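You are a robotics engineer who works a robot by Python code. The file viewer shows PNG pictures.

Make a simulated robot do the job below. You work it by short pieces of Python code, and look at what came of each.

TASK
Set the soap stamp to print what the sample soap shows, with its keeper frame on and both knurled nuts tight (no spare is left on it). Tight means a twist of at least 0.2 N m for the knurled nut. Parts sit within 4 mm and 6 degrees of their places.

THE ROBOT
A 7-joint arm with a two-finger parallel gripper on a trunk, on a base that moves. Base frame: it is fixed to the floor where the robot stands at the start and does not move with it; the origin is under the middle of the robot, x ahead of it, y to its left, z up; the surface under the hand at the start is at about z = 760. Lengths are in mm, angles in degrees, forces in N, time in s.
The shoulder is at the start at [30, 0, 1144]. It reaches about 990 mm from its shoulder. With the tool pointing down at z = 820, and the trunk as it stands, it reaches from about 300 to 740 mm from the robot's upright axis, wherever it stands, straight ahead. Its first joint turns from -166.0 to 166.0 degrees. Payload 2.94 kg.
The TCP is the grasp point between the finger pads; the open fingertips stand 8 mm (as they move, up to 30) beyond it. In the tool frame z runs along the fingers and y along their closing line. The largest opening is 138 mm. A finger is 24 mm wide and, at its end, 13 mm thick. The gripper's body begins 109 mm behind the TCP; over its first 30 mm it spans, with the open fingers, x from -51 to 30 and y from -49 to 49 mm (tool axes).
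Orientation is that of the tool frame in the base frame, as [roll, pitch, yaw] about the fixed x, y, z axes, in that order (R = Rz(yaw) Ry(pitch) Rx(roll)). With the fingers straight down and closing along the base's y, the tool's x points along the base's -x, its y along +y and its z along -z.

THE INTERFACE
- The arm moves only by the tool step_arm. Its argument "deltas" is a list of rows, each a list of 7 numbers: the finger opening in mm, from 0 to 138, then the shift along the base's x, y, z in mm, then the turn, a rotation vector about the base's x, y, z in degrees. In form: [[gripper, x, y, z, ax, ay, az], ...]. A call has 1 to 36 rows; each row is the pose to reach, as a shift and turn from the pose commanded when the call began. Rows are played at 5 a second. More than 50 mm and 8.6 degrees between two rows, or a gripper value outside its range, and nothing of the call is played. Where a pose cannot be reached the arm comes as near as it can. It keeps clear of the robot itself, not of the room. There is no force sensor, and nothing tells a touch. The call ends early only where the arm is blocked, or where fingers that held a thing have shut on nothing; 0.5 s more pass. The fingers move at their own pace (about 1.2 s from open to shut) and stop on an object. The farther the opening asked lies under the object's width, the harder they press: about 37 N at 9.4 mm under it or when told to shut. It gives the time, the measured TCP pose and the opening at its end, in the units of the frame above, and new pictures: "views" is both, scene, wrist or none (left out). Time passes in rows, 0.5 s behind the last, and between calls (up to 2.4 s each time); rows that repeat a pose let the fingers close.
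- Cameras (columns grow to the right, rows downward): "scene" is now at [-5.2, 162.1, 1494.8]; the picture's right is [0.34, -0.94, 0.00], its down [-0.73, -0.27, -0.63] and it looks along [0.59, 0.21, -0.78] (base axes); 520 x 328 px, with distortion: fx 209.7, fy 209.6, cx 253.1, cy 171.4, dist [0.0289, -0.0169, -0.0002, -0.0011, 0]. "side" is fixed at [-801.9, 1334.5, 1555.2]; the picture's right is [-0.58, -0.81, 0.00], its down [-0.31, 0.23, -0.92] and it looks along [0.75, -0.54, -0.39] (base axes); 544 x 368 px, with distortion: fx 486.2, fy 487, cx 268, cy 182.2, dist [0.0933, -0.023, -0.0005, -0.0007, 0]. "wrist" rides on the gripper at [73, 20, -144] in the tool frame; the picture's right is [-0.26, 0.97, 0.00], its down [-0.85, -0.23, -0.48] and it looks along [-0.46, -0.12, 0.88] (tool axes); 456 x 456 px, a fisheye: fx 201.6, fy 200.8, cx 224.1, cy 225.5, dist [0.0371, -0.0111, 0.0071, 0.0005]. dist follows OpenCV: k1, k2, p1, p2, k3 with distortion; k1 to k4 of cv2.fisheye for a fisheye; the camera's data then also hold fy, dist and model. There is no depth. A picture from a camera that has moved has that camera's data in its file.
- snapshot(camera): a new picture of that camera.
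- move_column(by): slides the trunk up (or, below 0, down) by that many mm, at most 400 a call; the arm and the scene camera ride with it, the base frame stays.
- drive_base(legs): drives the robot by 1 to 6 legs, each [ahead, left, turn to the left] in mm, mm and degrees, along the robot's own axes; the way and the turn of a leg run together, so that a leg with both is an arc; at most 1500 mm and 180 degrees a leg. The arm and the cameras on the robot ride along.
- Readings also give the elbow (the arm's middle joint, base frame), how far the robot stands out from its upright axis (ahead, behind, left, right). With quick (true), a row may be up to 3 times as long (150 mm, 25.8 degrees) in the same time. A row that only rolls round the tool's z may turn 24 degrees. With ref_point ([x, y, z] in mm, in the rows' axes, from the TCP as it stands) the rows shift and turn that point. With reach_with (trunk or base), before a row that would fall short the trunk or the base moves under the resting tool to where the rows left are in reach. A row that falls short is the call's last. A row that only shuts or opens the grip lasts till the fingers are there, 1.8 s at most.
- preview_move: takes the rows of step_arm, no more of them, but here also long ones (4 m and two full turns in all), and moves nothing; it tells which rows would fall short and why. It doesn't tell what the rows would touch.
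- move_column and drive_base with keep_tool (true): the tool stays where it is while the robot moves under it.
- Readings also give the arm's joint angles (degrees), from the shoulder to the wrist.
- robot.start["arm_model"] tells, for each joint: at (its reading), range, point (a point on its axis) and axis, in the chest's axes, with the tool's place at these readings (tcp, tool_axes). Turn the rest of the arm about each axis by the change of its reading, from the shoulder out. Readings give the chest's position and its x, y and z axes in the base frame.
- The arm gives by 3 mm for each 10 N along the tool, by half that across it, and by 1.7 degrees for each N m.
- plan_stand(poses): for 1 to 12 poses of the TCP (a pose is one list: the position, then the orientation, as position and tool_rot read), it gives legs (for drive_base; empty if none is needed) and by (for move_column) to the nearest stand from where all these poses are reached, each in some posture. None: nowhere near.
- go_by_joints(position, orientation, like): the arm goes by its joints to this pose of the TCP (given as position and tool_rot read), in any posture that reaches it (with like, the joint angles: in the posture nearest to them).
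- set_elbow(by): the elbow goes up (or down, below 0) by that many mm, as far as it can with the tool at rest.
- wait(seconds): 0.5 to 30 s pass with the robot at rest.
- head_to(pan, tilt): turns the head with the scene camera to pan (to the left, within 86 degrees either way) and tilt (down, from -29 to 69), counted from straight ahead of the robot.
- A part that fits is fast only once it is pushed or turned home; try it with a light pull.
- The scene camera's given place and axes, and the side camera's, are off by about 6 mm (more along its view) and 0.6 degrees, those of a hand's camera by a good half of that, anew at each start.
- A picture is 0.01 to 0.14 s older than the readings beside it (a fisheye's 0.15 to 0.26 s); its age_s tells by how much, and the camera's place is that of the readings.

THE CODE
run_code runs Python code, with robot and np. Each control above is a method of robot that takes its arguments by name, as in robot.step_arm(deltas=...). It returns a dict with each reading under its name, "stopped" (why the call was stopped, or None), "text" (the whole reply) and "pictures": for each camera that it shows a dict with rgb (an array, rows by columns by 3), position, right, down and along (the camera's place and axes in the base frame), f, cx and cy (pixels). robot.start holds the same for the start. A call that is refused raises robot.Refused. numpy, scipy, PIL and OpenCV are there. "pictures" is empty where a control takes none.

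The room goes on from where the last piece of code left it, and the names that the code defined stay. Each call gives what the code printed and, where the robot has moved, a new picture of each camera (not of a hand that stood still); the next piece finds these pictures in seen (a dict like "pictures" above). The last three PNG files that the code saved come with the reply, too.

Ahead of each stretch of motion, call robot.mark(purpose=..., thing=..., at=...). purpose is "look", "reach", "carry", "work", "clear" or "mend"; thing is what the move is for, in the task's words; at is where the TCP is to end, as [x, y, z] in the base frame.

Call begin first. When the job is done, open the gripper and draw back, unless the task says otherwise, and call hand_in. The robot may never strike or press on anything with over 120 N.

Request:
begin()

```text
The code runs in /workdir/runs/start0.
time_s: 0.0
position: [460.0, -102.2, 1090.3]
tool_rot: [179.9, -0.1, -179.9]
width: 138.0
joint angles: [10.6, 12.9, -3.4, 103.6, 0.8, 63.6, -14.2]
elbow: [139.8, -23.1, 1487.6]
trunk travel left (down, up): [-364.0, 90.0]
robot x, y, heading: [-5.4, 0.3, -0.3]
stands out: [511.0, 283.0, 283.0, 283.0]
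chest position: [-0.7, 0.8, 1144.3]
chest axes: [[1.0, 0.0, 0.0], [0.0, 1.0, 0.0], [0.0, 0.0, 1.0]]
head pan, tilt: [19.9, 51.2]
at 0 s; pictures: scene, wrist, side
```

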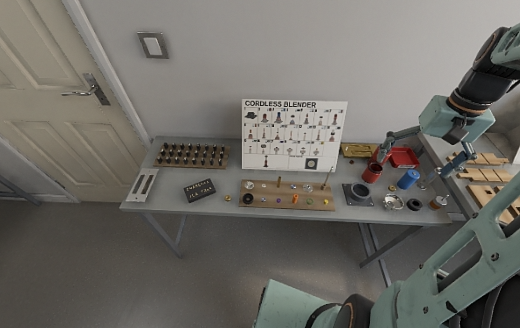

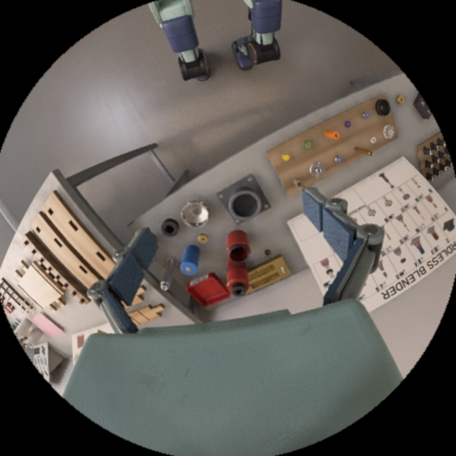

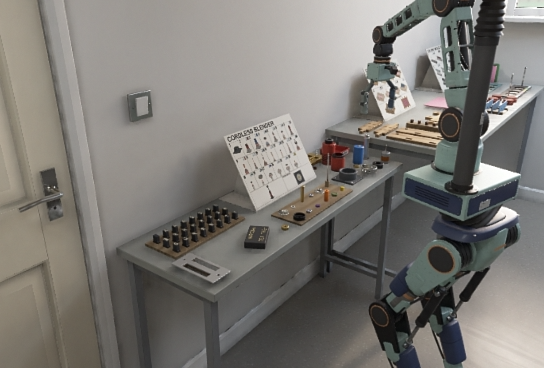

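```python
from PIL import Image
import cv2
print(robot.start.keys())
print(robot.start['text'])
print(robot.start['arm_model'])
P=robot.start['pictures']
for k,v in P.items():
    print(k,{a:b for a,b in v.items() if a!='rgb'})
def crop(p,box,s,name):
    im=Image.fromarray(p['rgb'] if isinstance(p,dict) else p).crop(box)
    im=im.resize((im.width*s,im.height*s),Image.BICUBIC); im.save(name)
crop(P['scene'],(110,120,270,230),7,'a.png')
crop(P['scene'],(320,120,480,230),7,'b.png')
crop(P['side'],(130,190,310,300),6,'c.png')
```

```text
dict_keys(['stopped', 'text', 'time_s', 'position', 'tool_rot', 'width', 'joint angles', 'elbow', 'trunk travel left (down, up)', 'robot x, y, heading', 'stands out', 'chest position', 'chest axes', 'head pan, tilt', 'pictures', 'arm_model'])
time_s: 0.0
position: [460.0, -102.2, 1090.3]
tool_rot: [179.9, -0.1, -179.9]
width: 138.0
joint angles: [10.6, 12.9, -3.4, 103.6, 0.8, 63.6, -14.2]
elbow: [139.8, -23.1, 1487.6]
trunk travel left (down, up): [-364.0, 90.0]
robot x, y, heading: [-5.4, 0.3, -0.3]
stands out: [511.0, 283.0, 283.0, 283.0]
chest position: [-0.7, 0.8, 1144.3]
chest axes: [[1.0, 0.0, 0.0], [0.0, 1.0, 0.0], [0.0, 0.0, 1.0]]
head pan, tilt: [19.9, 51.2]
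{'at': [10.57, 12.91, -3.36, 103.56, 0.84, 63.55, -14.22], 'range': [[-164.0, 164.0], [-84.0, 118.0], [-147.0, 147.0], [2.0, 147.0], [-164.0, 164.0], [-115.0, 115.0], [-172.0, 172.0]], 'point': [[30.0, 0.0, -140.0], [30.0, 0.0, 0.0], [53.7, -4.4, 105.3], [141.4, -22.8, 343.3], [253.5, -50.7, 324.0], [460.1, -103.1, 218.0], [460.1, -103.0, 148.0]], 'axis': [[0.0, 0.0, -1.0], [0.1834, 0.983, 0.0], [0.2197, -0.041, 0.9747], [0.2393, 0.9709, -0.0131], [0.8679, -0.2199, -0.4454], [0.2456, 0.9694, 0.0001], [-0.0001, 0.0001, -1.0]], 'slides': [False, False, False, False, False, False, False], 'tcp': [460.1, -103.0, -54.0], 'tool_axes': [[-1.0, 0.0001, 0.0001], [0.0001, 1.0, 0.0001], [-0.0001, 0.0001, -1.0]]}
scene {'position': array([  -5.2,  162.1, 1494.8]), 'right': array([ 0.3406, -0.9402,  0.    ]), 'down': array([-0.7328, -0.2655, -0.6265]), 'along': array([ 0.589 ,  0.2134, -0.7794]), 'f': 209.7, 'cx': 253.1, 'cy': 171.4, 'fy': 209.6, 'dist': array([ 0.0289, -0.0169, -0.0002, -0.0011,  0.    ]), 'model': 'radial', 'age_s': 0.109}
wrist {'position': array([ 388. ,  -83.9, 1234.7]), 'right': array([2.609e-01, 9.654e-01, 1.000e-04]), 'down': array([ 0.8489, -0.2294,  0.4762]), 'along': array([ 0.4598, -0.1243, -0.8793]), 'f': 201.6, 'cx': 224.1, 'cy': 225.5, 'fy': 200.8, 'dist': array([ 0.0371, -0.0111,  0.0071,  0.0005]), 'model': 'fisheye', 'age_s': 0.194}
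side {'position': array([-801.9, 1334.5, 1555.2]), 'right': array([-0.582 , -0.8132,  0.    ]), 'down': array([-0.3148,  0.2253, -0.922 ]), 'along': array([ 0.7498, -0.5366, -0.3871]), 'f': 486.2, 'cx': 268.0, 'cy': 182.2, 'fy': 487.0, 'dist': array([ 0.0933, -0.023 , -0.0005, -0.0007,  0.    ]), 'model': 'radial', 'age_s': 0.102}
at 0 s; pictures: a.png, b.png, c.png
```

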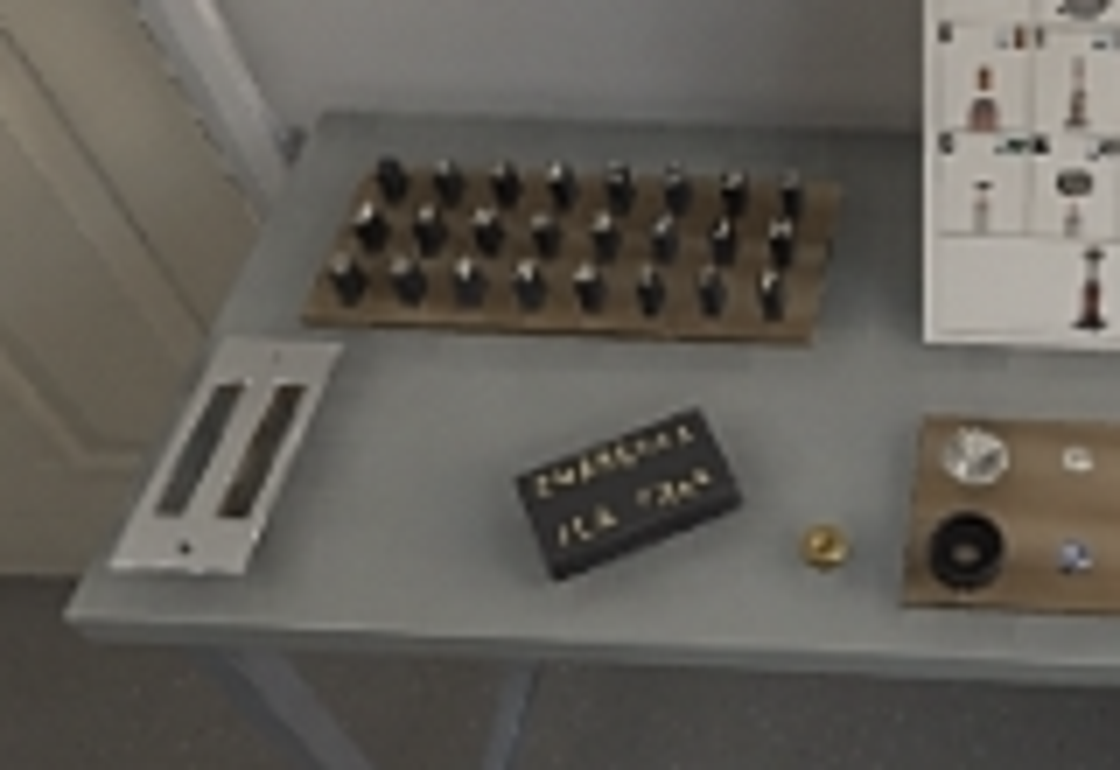

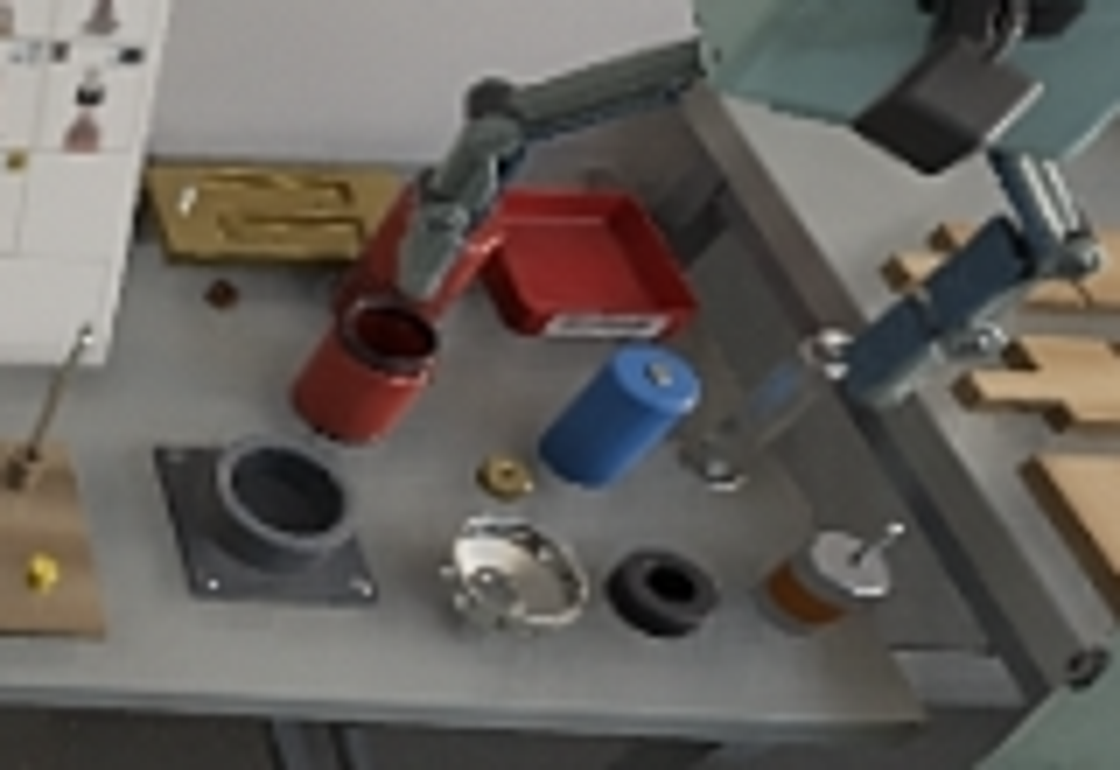

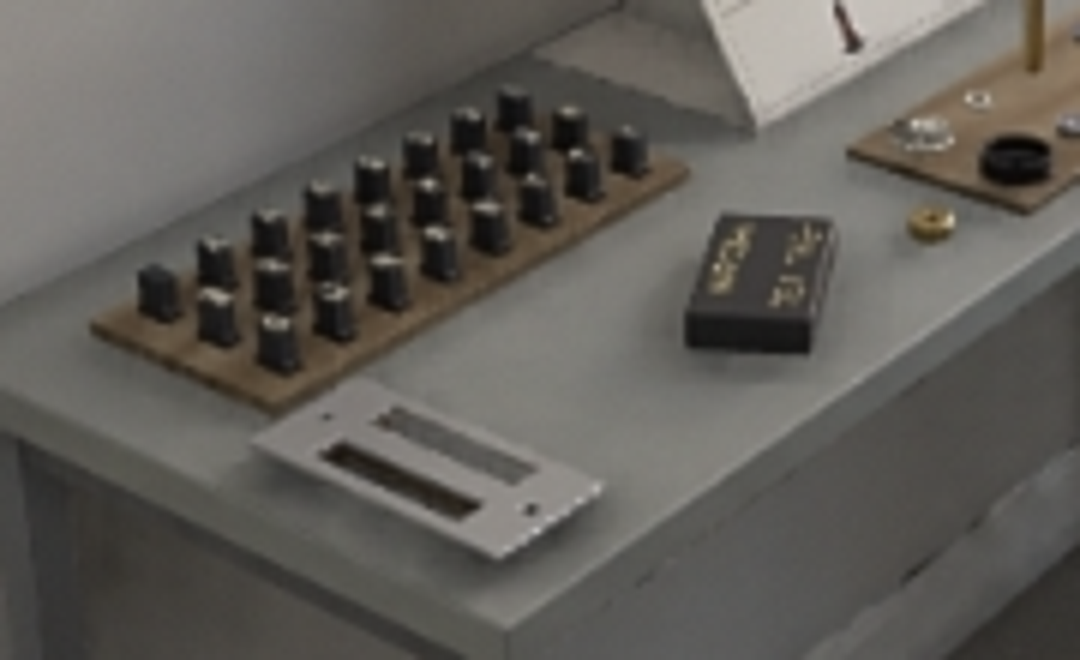

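```python
from scipy.spatial.transform import Rotation as Rot
np.set_printoptions(precision=2,suppress=True,linewidth=160)
def Kmat(p): return np.array([[p['f'],0,p['cx']],[0,p.get('fy',p['f']),p['cy']],[0,0,1.]])
def Rc(p): return np.array([p['right'],p['down'],p['along']]).T
def ray(p,uv):
    uv=np.array(uv,float).reshape(-1,1,2)
    if p['model']=='fisheye': n=cv2.fisheye.undistortPoints(uv,Kmat(p),np.array(p['dist'],float))
    else: n=cv2.undistortPoints(uv,Kmat(p),np.array(p['dist'],float))
    n=n.reshape(-1,2); d=np.c_[n,np.ones(len(n))]@Rc(p).T
    return d/np.linalg.norm(d,axis=1)[:,None]
def onz(p,uv,z):
    d=ray(p,uv); o=np.array(p['position'])
    return o+d*((z-o[2])/d[:,2])[:,None]
def proj(p,X):
    X=np.array(X,float).reshape(-1,3); c=(X-np.array(p['position']))@Rc(p)
    k=p['dist']
    if p['model']=='fisheye':
        r=np.hypot(c[:,0],c[:,1])+1e-12; th=np.arctan2(r,c[:,2])
        td=th*(1+k[0]*th**2+k[1]*th**4+k[2]*th**6+k[3]*th**8)
        x=c[:,0]/r*td;y=c[:,1]/r*td
    else:
        a=c[:,0]/c[:,2];b=c[:,1]/c[:,2];r2=a*a+b*b;q=1+k[0]*r2+k[1]*r2**2+k[4]*r2**3
        x=a*q+2*k[2]*a*b+k[3]*(r2+2*a*a);y=b*q+k[2]*(r2+2*b*b)+2*k[3]*a*b
    return np.c_[p['f']*x+p['cx'],p['fy']*y+p['cy']]
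def tri(obs):
    A=np.zeros((3,3));b=np.zeros(3)
    for p,uv in obs:
        d=ray(p,uv)[0];M=np.eye(3)-np.outer(d,d);A+=M;b+=M@np.array(p['position'])
    X=np.linalg.solve(A,b)
    return X,[float(np.linalg.norm(proj(p,X)[0]-uv)) for p,uv in obs]
def ortho(p,cx,cy,z,hx,hy,s,name=None,grid=None):
    # up = +x, left = +y
    xs=cx+hx-(np.arange(int(2*hx*s))+.5)/s; ys=cy+hy-(np.arange(int(2*hy*s))+.5)/s
    X,Y=np.meshgrid(xs,ys,indexing='ij')
    uv=proj(p,np.c_[X.ravel(),Y.ravel(),np.full(X.size,z)]).astype(np.float32)
    im=cv2.remap(p['rgb'],uv[:,0].reshape(X.shape),uv[:,1].reshape(X.shape),cv2.INTER_CUBIC)
    if grid:
        im=im.copy()
        for x in np.arange(np.ceil((cx-hx)/grid)*grid,cx+hx,grid):
            r=int((cx+hx-x)*s); cv2.line(im,(0,r),(12,r),(0,255,0),1); cv2.putText(im,'%d'%x,(14,r+4),0,.4,(0,255,0),1)
        for y in np.arange(np.ceil((cy-hy)/grid)*grid,cy+hy,grid):
            c=int((cy+hy-y)*s); cv2.line(im,(c,0),(c,12),(0,255,0),1); cv2.putText(im,'%d'%y,(c-12,24),0,.4,(0,255,0),1)
    if name: Image.fromarray(im).save(name)
    return im
S=P['scene'];D=P['side'];W=P['wrist']
a=lambda x,y:(110+(x+.5)/7-.5,120+(y+.5)/7-.5)
b=lambda x,y:(320+(x+.5)/7-.5,120+(y+.5)/7-.5)
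c=lambda x,y:(130+(x+.5)/6-.5,190+(y+.5)/6-.5)
print('nut1',tri([(S,a(824,543)),(D,c(931,217))]))
print('table corner',tri([(S,a(65,612)),(D,c(503,628))]))
print('frame',tri([(S,a(110,568)),(D,c(500,558))]),tri([(S,a(243,572)),(D,c(604,488))]),tri([(S,a(343,345)),(D,c(355,380))]),tri([(S,a(228,337)),(D,c(252,440))]))
print('rack',tri([(S,a(300,320)),(D,c(272,408))]),tri([(S,a(810,340)),(D,c(689,168))]),tri([(S,a(368,172)),(D,c(90,325))]))
print('types',tri([(S,a(342,265)),(D,c(278,322))]),tri([(S,a(770,278)),(D,c(628,133))]),tri([(S,a(790,180)),(D,c(512,93))]),tri([(S,a(388,163)),(D,c(157,270))]))
print('stamp',onz(S,[b(146,168),b(168,258),b(400,172),b(360,262)],775))
print('nut2',onz(S,[b(504,475)],768))
print('table',onz(S,[b(925,722),a(65,612),a(325,113)],760))
crop(W,(150,180,310,320),6,'a.png')
crop(D,(290,120,410,210),8,'b.png')
ortho(S,500,200,765,250,650,1,'c.png',100)
```

```text
nut1 (array([384.71, 414.88, 762.38]), [0.2957392336691996, 0.3593550352028062])
table corner (array([203.18, 803.18, 749.17]), [0.7272361454816376, 1.0672828506076004])
frame (array([230.99, 787.39, 764.51]), [0.45589104748045073, 0.6667937008829882]) (array([254.42, 716.31, 763.24]), [0.47188991759546, 0.6610321323869159]) (array([417.05, 767.09, 761.69]), [0.14611691765316895, 0.2317001426182201]) (array([394.87, 836.33, 763.88]), [0.5082866273573203, 0.7796666414620568])
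rack (array([427.79, 809.94, 755.93]), [0.3618195177320826, 0.5574622154287269]) (array([526.08, 489.44, 757.38]), [0.1383779411765421, 0.19081910301941]) (array([561.94, 851.92, 755.83]), [0.16412734697357081, 0.27373210391316694])
types (array([459.93, 788.92, 784.31]), [0.33512827919153404, 0.5042469551273736]) (array([543.3 , 522.34, 784.75]), [0.5105963719054335, 0.66306240274217]) (array([632.08, 549.98, 783.77]), [0.2964765690210243, 0.40251326308048424]) (array([551.06, 816.66, 784.05]), [0.43985429183397534, 0.6672987318682183])
stamp [[ 849.6    15.7   775.  ]
 [ 766.22   -6.33  775.  ]
 [ 904.79 -150.22  775.  ]
 [ 805.22 -125.3   775.  ]]
nut2 [[ 659.78 -209.82  768.  ]]
table [[ 571.5  -416.66  760.  ]
 [ 202.59  796.52  760.  ]
 [ 601.76  915.26  760.  ]]
at 0 s; pictures: a.png, b.png, c.png
```

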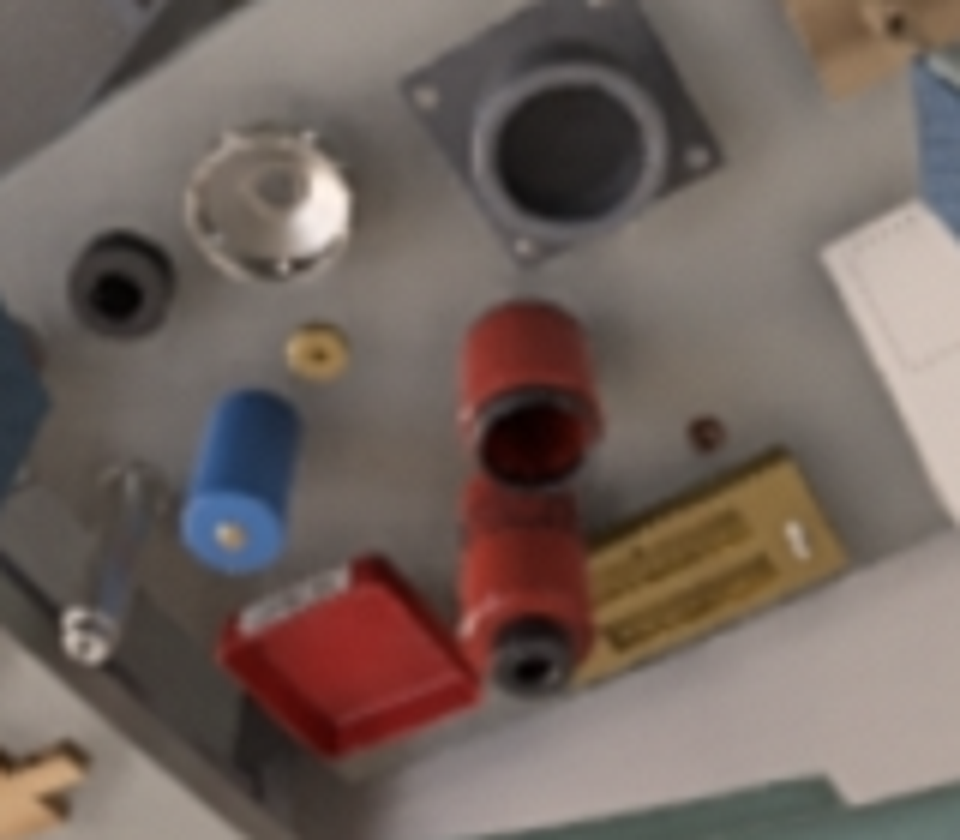

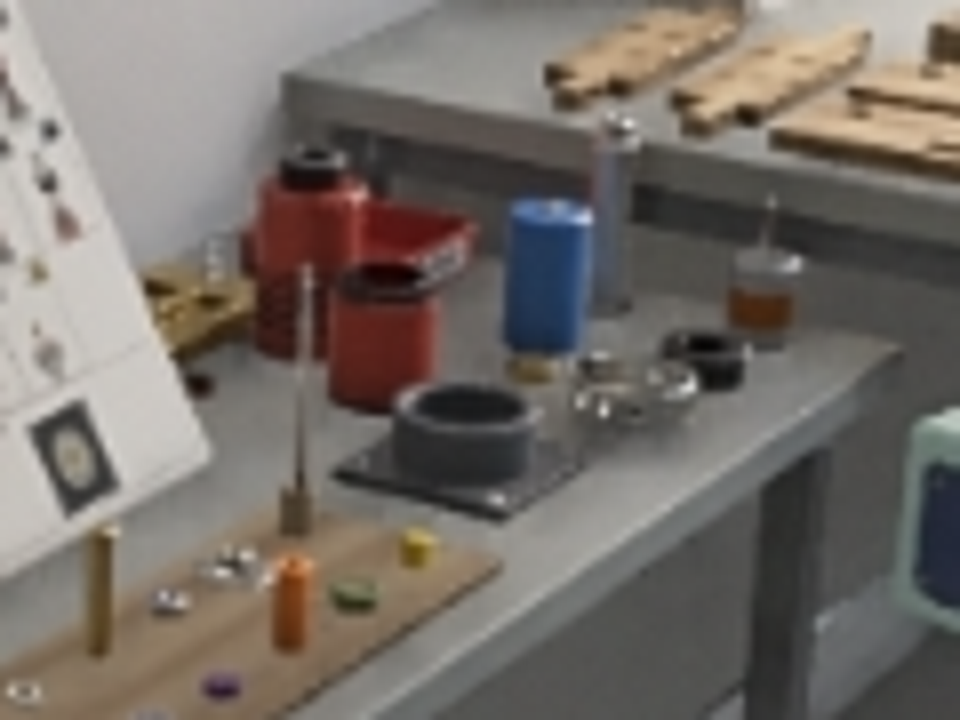

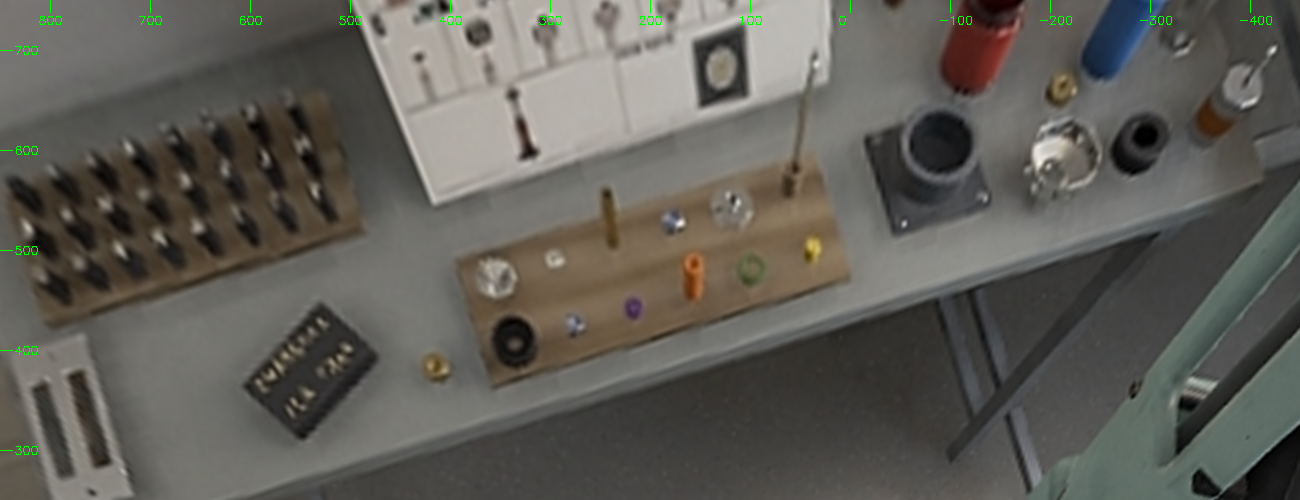

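```python
crop(S,(120,20,200,80),10,'a.png')
crop(D,(110,80,190,140),10,'b.png')
im1=Image.fromarray(S['rgb']).crop((230,85,360,215)).resize((780,780),Image.BICUBIC)
im2=Image.fromarray(D['rgb']).crop((205,100,335,230)).resize((780,780),Image.BICUBIC)
Image.fromarray(np.hstack([np.array(im1),np.array(im2)])).save('c.png')
```

```text
at 0 s; pictures: a.png, b.png, c.png
```

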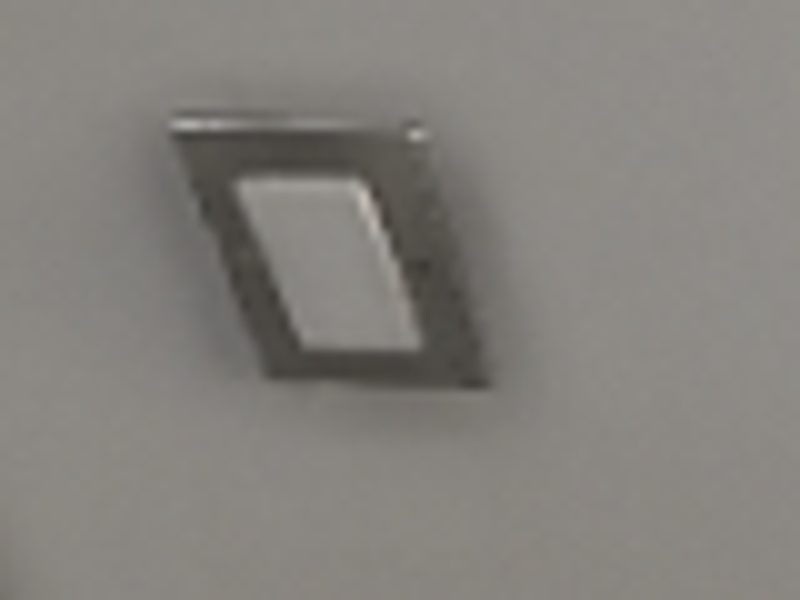

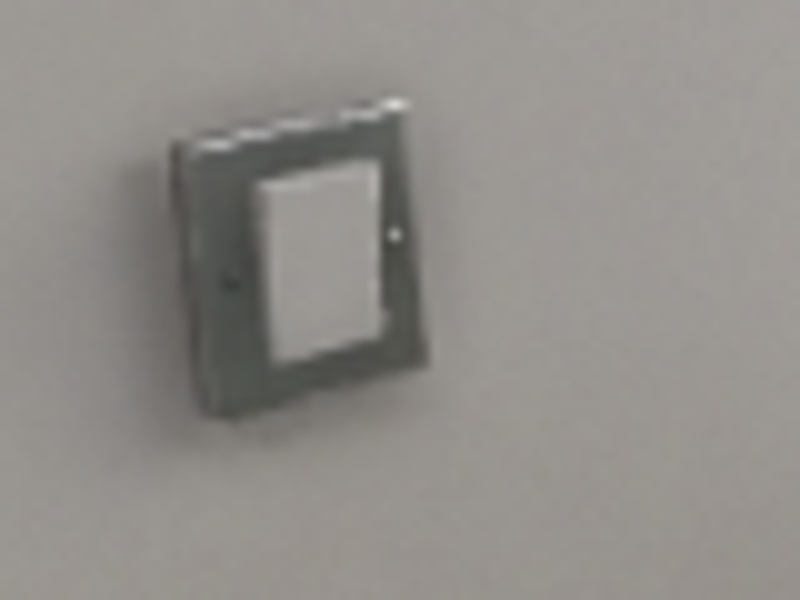

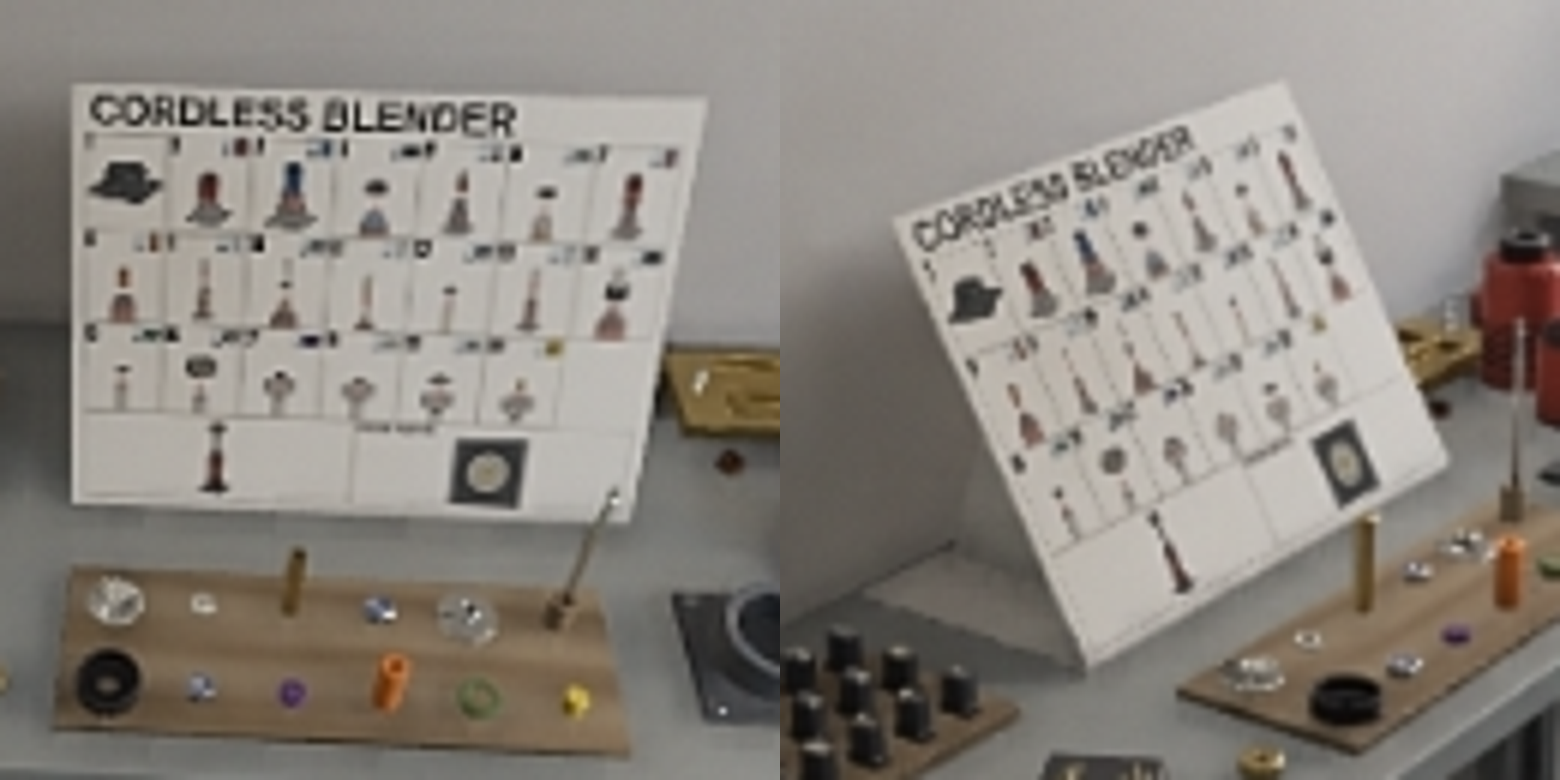

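```python
TH=np.radians(17.0)
def Tm(): return np.array([[np.cos(TH),np.sin(TH),0],[-np.sin(TH),np.cos(TH),0],[0,0,1]])
def toT(X): return np.array(X,float)@Tm().T
def toB(U): return np.array(U,float)@Tm()
def px(o,s): return lambda x,y:(o[0]+(x+.5)/s-.5,o[1]+(y+.5)/s-.5)
def show(n,obs):
    X,e=tri(obs); print(n,'base',X,'uv',toT(X),np.array(e)); return X
s1=px((120,20),10);d1=px((110,80),10);s2=px((230,85),6);d2=px((205-130,100),6);w=px((150,180),6);d3=px((290,120),8)
show('sw',[(S,s1(172,126)),(D,d1(190,150))]);show('sw',[(S,s1(492,386)),(D,d1(428,365))])
show('pTL',[(S,s2(72,85)),(D,d2(893,218))]);show('pTR',[(S,s2(708,99)),(D,d2(1283,82))])
show('pBL',[(S,s2(73,503)),(D,d2(1087,667))]);show('pBR',[(S,s2(630,522)),(D,d2(1449,462)),(W,w(823,252))])
show('rod',[(S,s2(614,490)),(D,d2(1520,320))])
show('nut2',[(S,b(504,472)),(D,d3(533,362)),(W,w(318,355))])
show('blue top',[(S,b(657,375)),(D,d3(552,205)),(W,w(232,535))])
show('red cup top',[(S,b(390,330)),(D,d3(388,277)),(W,w(535,440))])
show('red bottle top',[(D,d3(313,155)),(W,w(533,668))])
show('tube top',[(S,b(828,350)),(D,d3(620,125)),(W,w(87,640))])
show('stamp FL',[(S,b(168,252)),(W,w(786,457))]);show('stamp BL',[(S,b(146,168)),(W,w(846,562))])
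show('studL top',[(S,b(190,190)),(W,w(800,553))])
show('table FR',[(S,b(925,718)),(D,d3(900,348))])
print(toT([[203.18,803.18,749],[427.79,809.94,755],[526.08,489.44,757],[459.93,788.92,784],[543.3,522.34,784],[632.08,549.98,784],[551.06,816.66,784],[384.7,414.9,762]]))
print(toT(onz(S,[a(325,113)],750)))
show('other table corner',[(S,b(700,85)),(D,d3(285,72))])
print(toT(onz(S,[b(1120,690)],820)),toT(onz(W,[(55,170)],820)))
```

```text
sw base [ 640.03  820.78 1224.67] uv [ 852.04  597.79 1224.67] [0.2  0.22]
sw base [ 667.21  742.13 1140.54] uv [ 855.04  514.63 1140.54] [0.19 0.21]
pTL base [ 695.13  465.24 1016.33] uv [ 800.78  241.67 1016.33] [0.08 0.07]
pTR base [ 825.72   61.24 1012.96] uv [ 807.55 -182.85 1012.96] [0.21 0.2 ]
pBL base [554.18 420.19 753.18] uv [652.82 239.81 753.18] [0.03 0.02]
pBR base [674.24  19.07 756.2 ] uv [ 650.36 -178.89  756.2 ] [0.45 0.21 0.97]
rod base [563.48  59.98 904.54] uv [ 556.39 -107.39  904.54] [0.25 0.22]
nut2 base [ 665.   -215.74  761.48] uv [ 572.87 -400.74  761.48] [1.02 0.43 2.07]
blue top base [ 700.58 -260.97  836.27] uv [ 593.67 -454.4   836.27] [0.62 0.79 1.96]
red cup top base [ 694.02 -124.41  823.59] uv [ 627.32 -321.89  823.59] [0.92 0.27 1.95]
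red bottle top base [ 786.08 -150.21  864.64] uv [ 707.82 -373.48  864.64] [0.68 1.19]
tube top base [ 719.59 -332.62  866.87] uv [ 590.9  -528.47  866.87] [1.13 0.73 2.2 ]
stamp FL base [788.85 -11.38 755.3 ] uv [ 751.05 -241.52  755.3 ] [0.68 1.05]
stamp BL base [866.27  12.4  759.57] uv [ 832.05 -241.42  759.57] [0.23 0.35]
studL top base [835.21 -14.85 775.68] uv [ 794.37 -258.4   775.68] [0.2 0.3]
table FR base [ 579.9  -424.75  750.98] uv [ 430.37 -575.73  750.98] [0.43 0.31]
[[429.13 708.68 749.  ]
 [645.9  649.48 755.  ]
 [646.19 314.24 757.  ]
 [670.49 619.98 784.  ]
 [672.28 340.67 784.  ]
 [765.26 341.15 784.  ]
 [765.75 619.86 784.  ]
 [489.2  284.3  762.  ]]
[[853.96 706.72 750.  ]]
other table corner base [ 988.72 -311.59  837.07] uv [ 854.41 -587.05  837.07] [0.8  0.72]
[[ 415.6  -613.93  820.  ]] [[ 166.37 -595.61  820.  ]]
at 0 s; pictures: none, as the robot has not moved
```

```python
def plane(p,O,ex,ey,hx,hy,s,name=None,grid=None):
    # picture right = ex, up = ey
    ii=-hx+(np.arange(int(2*hx*s))+.5)/s; jj=hy-(np.arange(int(2*hy*s))+.5)/s
    I,J=np.meshgrid(ii,jj)
    X=np.array(O,float)+I.reshape(-1,1)*np.array(ex,float)+J.reshape(-1,1)*np.array(ey,float)
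    uv=proj(p,X).astype(np.float32)
    im=cv2.remap(p['rgb'],uv[:,0].reshape(I.shape),uv[:,1].reshape(I.shape),cv2.INTER_CUBIC)
    if grid:
        ov=im.copy()
        for x in np.arange(-(hx//grid)*grid,hx,grid):
            c_=int((x+hx)*s); cv2.line(ov,(c_,0),(c_,im.shape[0]),(0,255,0),1); cv2.putText(im,'%d'%x,(c_+2,12),0,.4,(0,255,0),1)
        for y in np.arange(-(hy//grid)*grid,hy,grid):
            r=int((hy-y)*s); cv2.line(ov,(0,r),(im.shape[1],r),(0,255,0),1); cv2.putText(im,'%d'%y,(2,r-2),0,.4,(0,255,0),1)
        im=cv2.addWeighted(im,.75,ov,.25,0)
    if name: Image.fromarray(im).save(name)
    return im
O=np.array([460,-102.2,1090.3+170])
ims=[]
for p in (S,D):
    d=O-p['position']; d[2]=0; d/=np.linalg.norm(d); ex=np.array([d[1],-d[0],0])
    ims.append(plane(p,O,ex,[0,0,1],140,200,2.5,grid=20)); print(ex)
Image.fromarray(np.hstack(ims)).save('a.png')
crop(D,(330,0,544,368),3,'b.png')
crop(S,(360,0,520,200),5,'c.png')
```

```text
[-0.49 -0.87  0.  ]
[-0.75 -0.66  0.  ]
at 0 s; pictures: a.png, b.png, c.png
```

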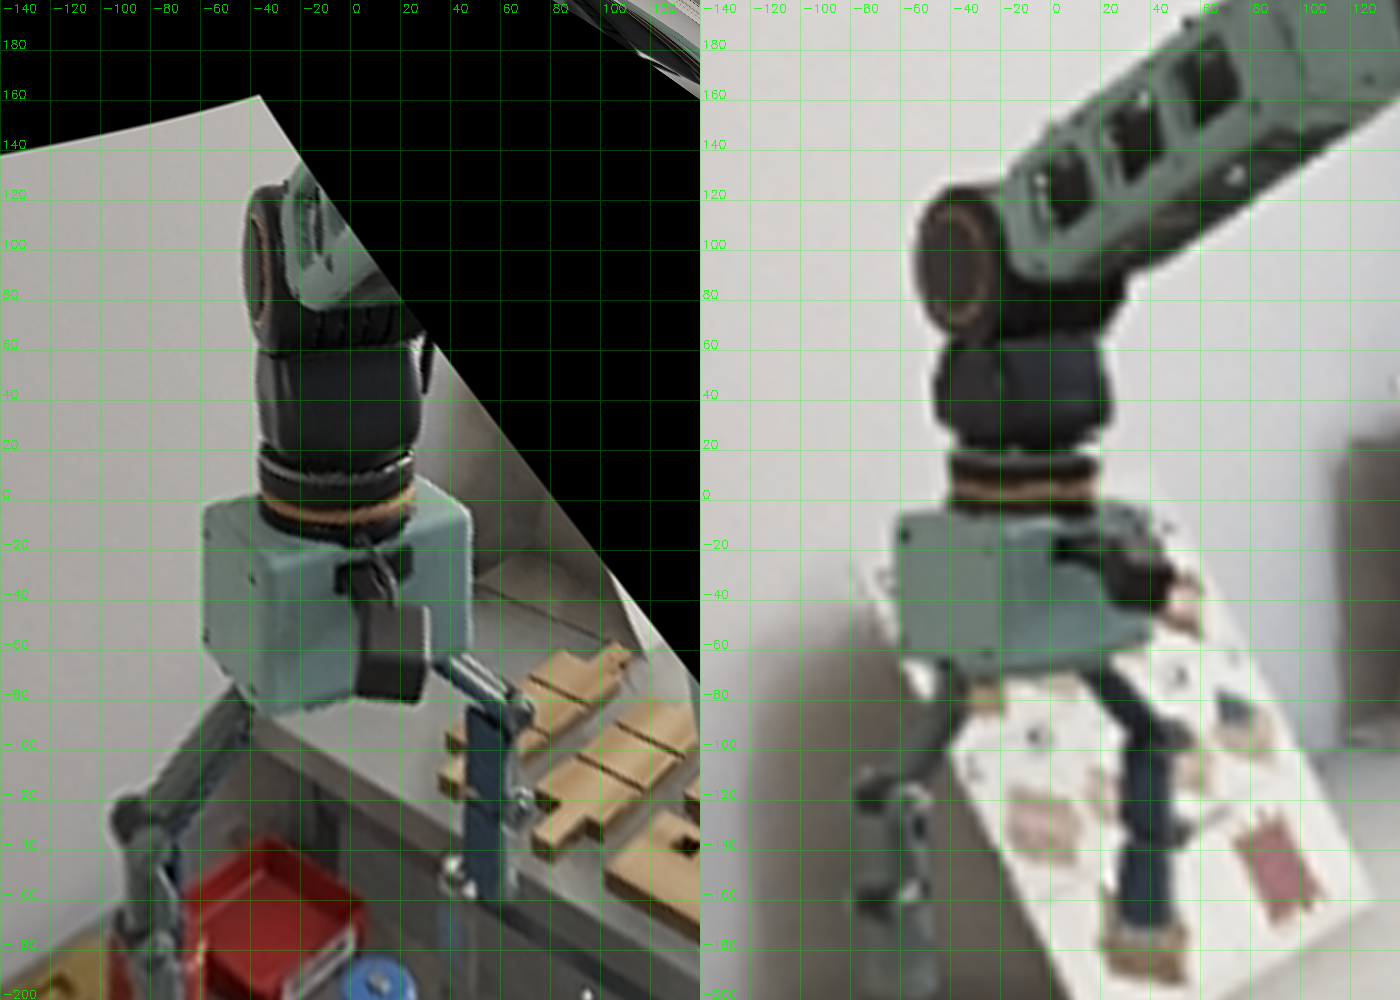

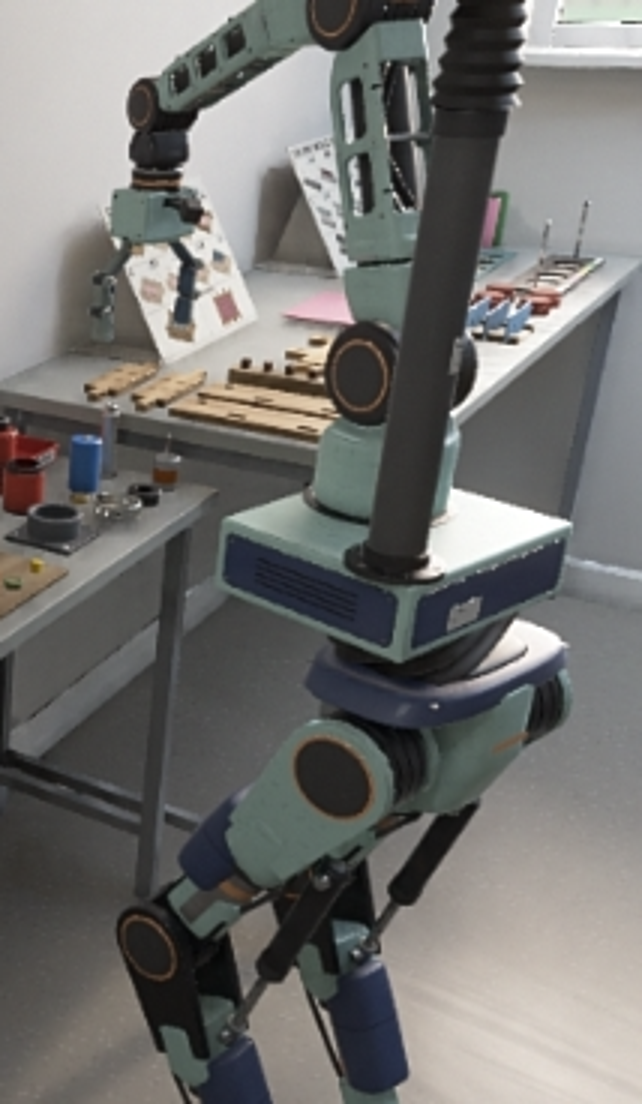

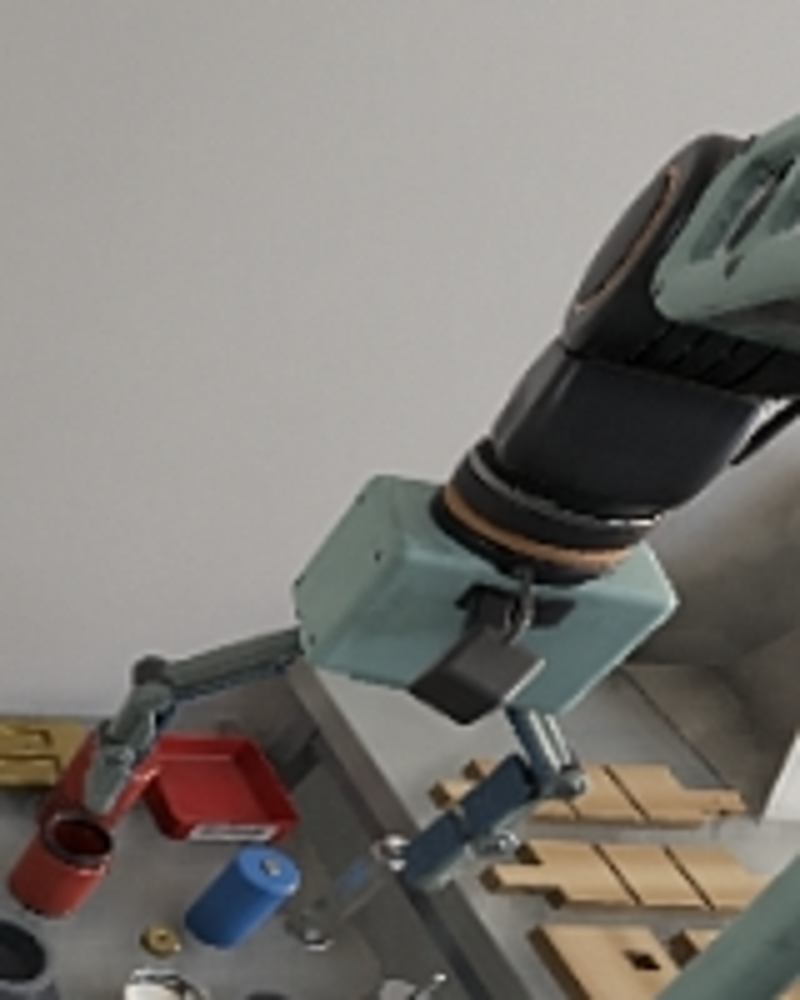

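```python
last=robot.start
LOG=[]
def rep(r,short=False):
    global last
    last=r; LOG.append({k:v for k,v in r.items() if k!='pictures'})
    x,y,h=r['robot x, y, heading']
    print('t',r['time_s'],'stopped',r['stopped'],'tcp uvz',toT(r['position']),'rot',r['tool_rot'],'w',r['width'],'robot uv',toT([x,y,0])[:2],h,'chest z',r['chest position'][2])
    if not short: print('  joints',r['joint angles'],'elbow',toT(r['elbow']))
    return r
def leg_to(u,v,head=17.0):
    x,y,h=last['robot x, y, heading']
    d=toB([u,v,0])[:2]-[x,y]; hr=np.radians(h)
    loc=np.array([np.cos(hr)*d[0]+np.sin(hr)*d[1],-np.sin(hr)*d[0]+np.cos(hr)*d[1]])
    t=np.radians(head-h)
    if abs(t)>1e-4:
        V=np.array([[np.sin(t),-(1-np.cos(t))],[1-np.cos(t),np.sin(t)]])/t
        loc=np.linalg.solve(V,loc)
    return [float(loc[0]),float(loc[1]),float(head-h)]
L=leg_to(115,-150); print(L)
robot.mark(purpose='reach',thing='soap stamp',at=list(toB([580,-250,1090])))
r=rep(robot.drive_base(legs=[L])); print(r['text'])
r=rep(robot.head_to(pan=0,tilt=51)); S2=r['pictures']['scene']
Image.fromarray(S2['rgb']).resize((1560,984),Image.BICUBIC).save('a.png')
```

```text
[142.0899889558064, -132.58211345332552, 17.3]
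t 2.0 stopped None tcp uvz [ 580.74 -252.53 1089.7 ] rot [179.9, 0.0, -162.7] w 138.0 robot uv [ 122.97 -153.25] 17.4 chest z 1144.4
  joints [10.6, 12.9, -3.4, 103.6, 0.8, 63.6, -14.2] elbow [ 261.18 -176.26 1489.4 ]
time_s: 2.0
position: [629.2, -71.7, 1089.7]
tool_rot: [179.9, 0.0, -162.7]
width: 138.0
joint angles: [10.6, 12.9, -3.4, 103.6, 0.8, 63.6, -14.2]
elbow: [301.3, -92.2, 1489.4]
trunk travel left (down, up): [-364.0, 90.0]
robot x, y, heading: [162.4, -110.6, 17.4]
stands out: [511.0, 283.0, 283.0, 283.0]
chest position: [159.1, -110.8, 1144.4]
chest axes: [[0.9548, 0.2971, -0.0001], [-0.2971, 0.9548, 0.0001], [0.0001, -0.0001, 1.0]]
head pan, tilt: [19.9, 51.2]
t 3.3 stopped None tcp uvz [ 581.   -252.71 1089.8 ] rot [179.9, 0.0, -162.7] w 138.0 robot uv [ 123.39 -153.59] 17.4 chest z 1144.4
  joints [10.6, 12.9, -3.4, 103.6, 0.8, 63.6, -14.2] elbow [ 264.02 -172.11 1487.3 ]
at 3 s; pictures: scene, wrist, side, a.png
```

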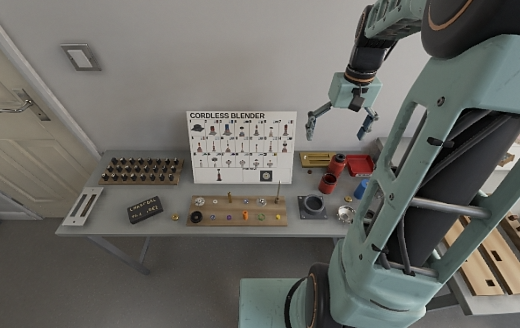

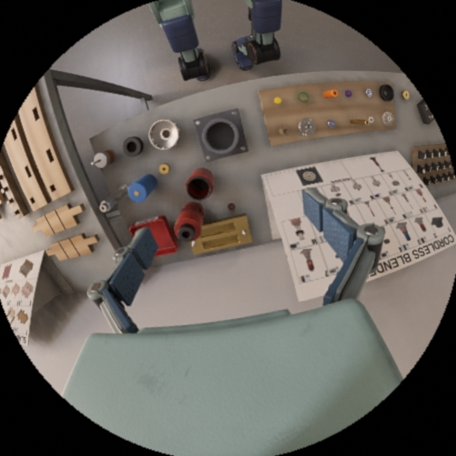

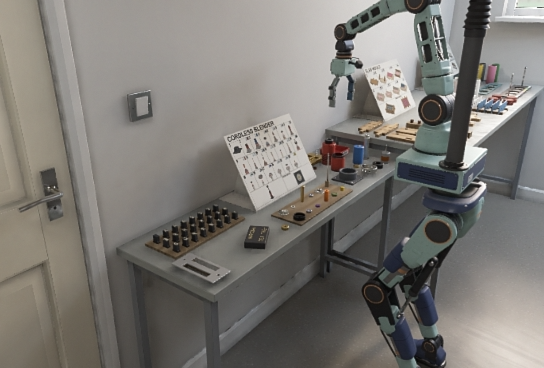

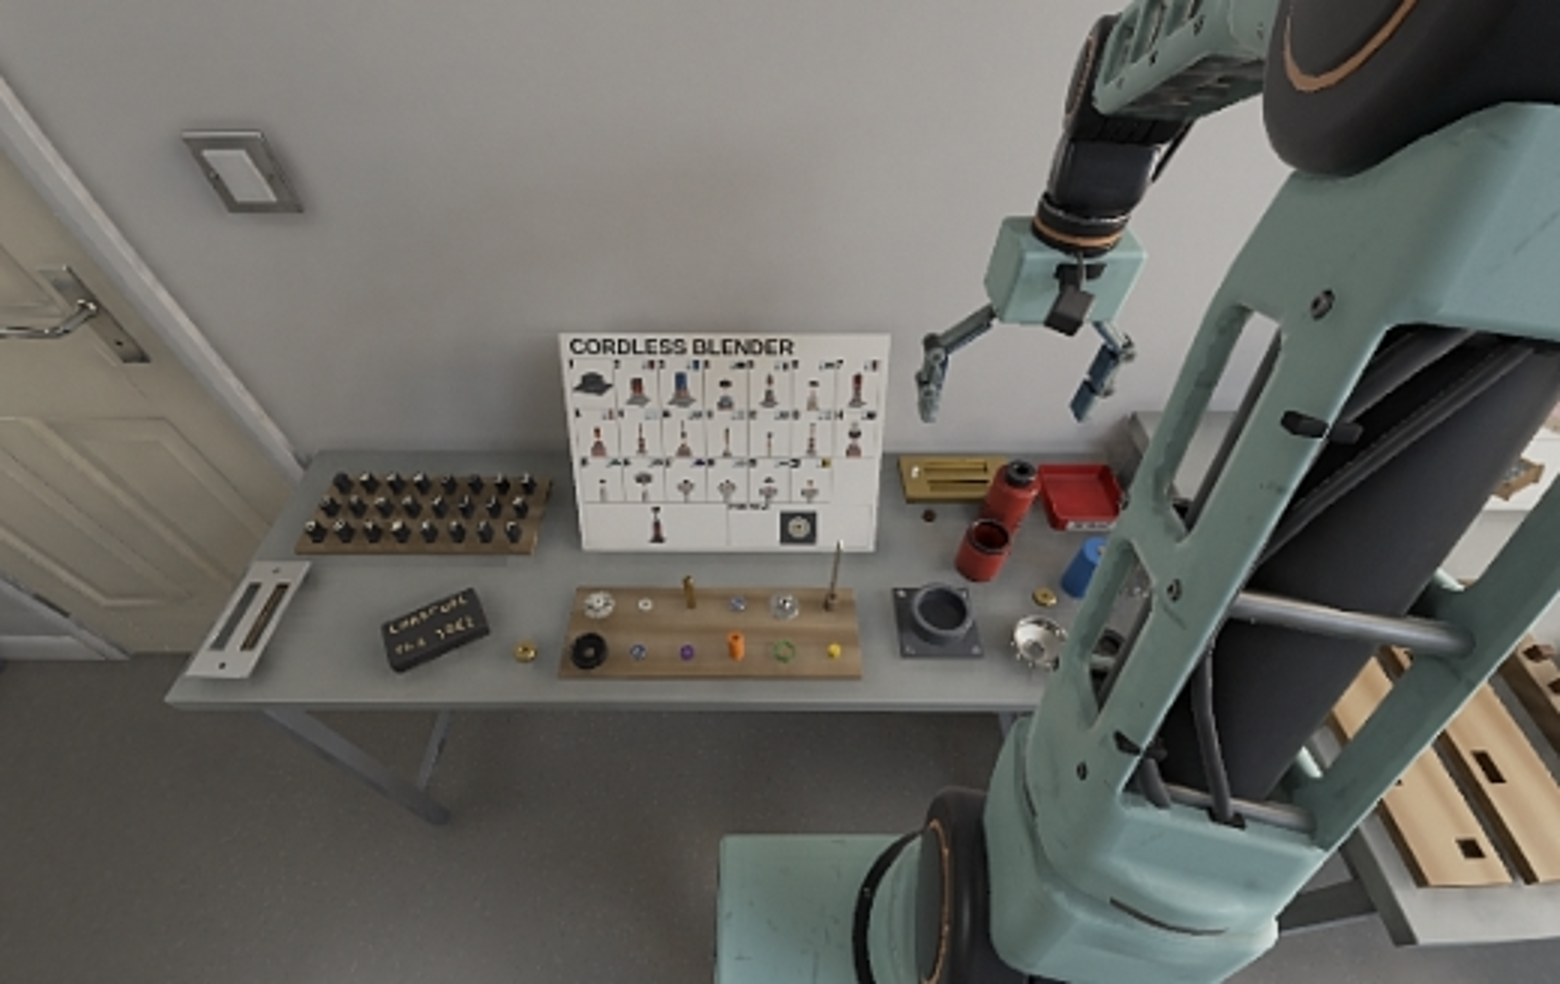

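```python
W2=seen['wrist'];D2=seen['side']
def orthoT(p,cu,cv,z,hu,hv,s,name=None,grid=None,lines=False,interp=cv2.INTER_CUBIC):
    # up = +u (to the wall), left = +v
    us=cu+hu-(np.arange(int(round(2*hu*s)))+.5)/s; vs=cv+hv-(np.arange(int(round(2*hv*s)))+.5)/s
    U,V=np.meshgrid(us,vs,indexing='ij')
    uv=proj(p,toB(np.c_[U.ravel(),V.ravel(),np.full(U.size,z)])).astype(np.float32)
    im=cv2.remap(p['rgb'],uv[:,0].reshape(U.shape),uv[:,1].reshape(U.shape),interp)
    if grid:
        im=im.copy(); ov=im.copy()
        for x in np.arange(np.ceil((cu-hu)/grid)*grid,cu+hu,grid):
            r=int((cu+hu-x)*s); cv2.line(im,(0,r),(10,r),(0,255,0),1); cv2.putText(im,'%d'%x,(12,r+4),0,.4,(0,255,0),1); cv2.line(ov,(0,r),(im.shape[1],r),(0,255,0),1)
        for y in np.arange(np.ceil((cv-hv)/grid)*grid,cv+hv,grid):
            c_=int((cv+hv-y)*s); cv2.line(im,(c_,0),(c_,10),(0,255,0),1); cv2.putText(im,'%d'%y,(c_-14,22),0,.4,(0,255,0),1); cv2.line(ov,(c_,0),(c_,im.shape[0]),(0,255,0),1)
        if lines: im=cv2.addWeighted(im,.8,ov,.2,0)
    if name: Image.fromarray(im).save(name)
    return im
crop(W2,(160,170,290,280),8,'a.png')
crop(S2,(285,135,385,200),10,'b.png')
Image.fromarray(np.vstack([orthoT(W2,790,-320,760,90,150,3,grid=20),orthoT(S2,790,-320,760,90,150,3,grid=20)])).save('c.png')
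```

```text
at 3 s; pictures: a.png, b.png, c.png
```

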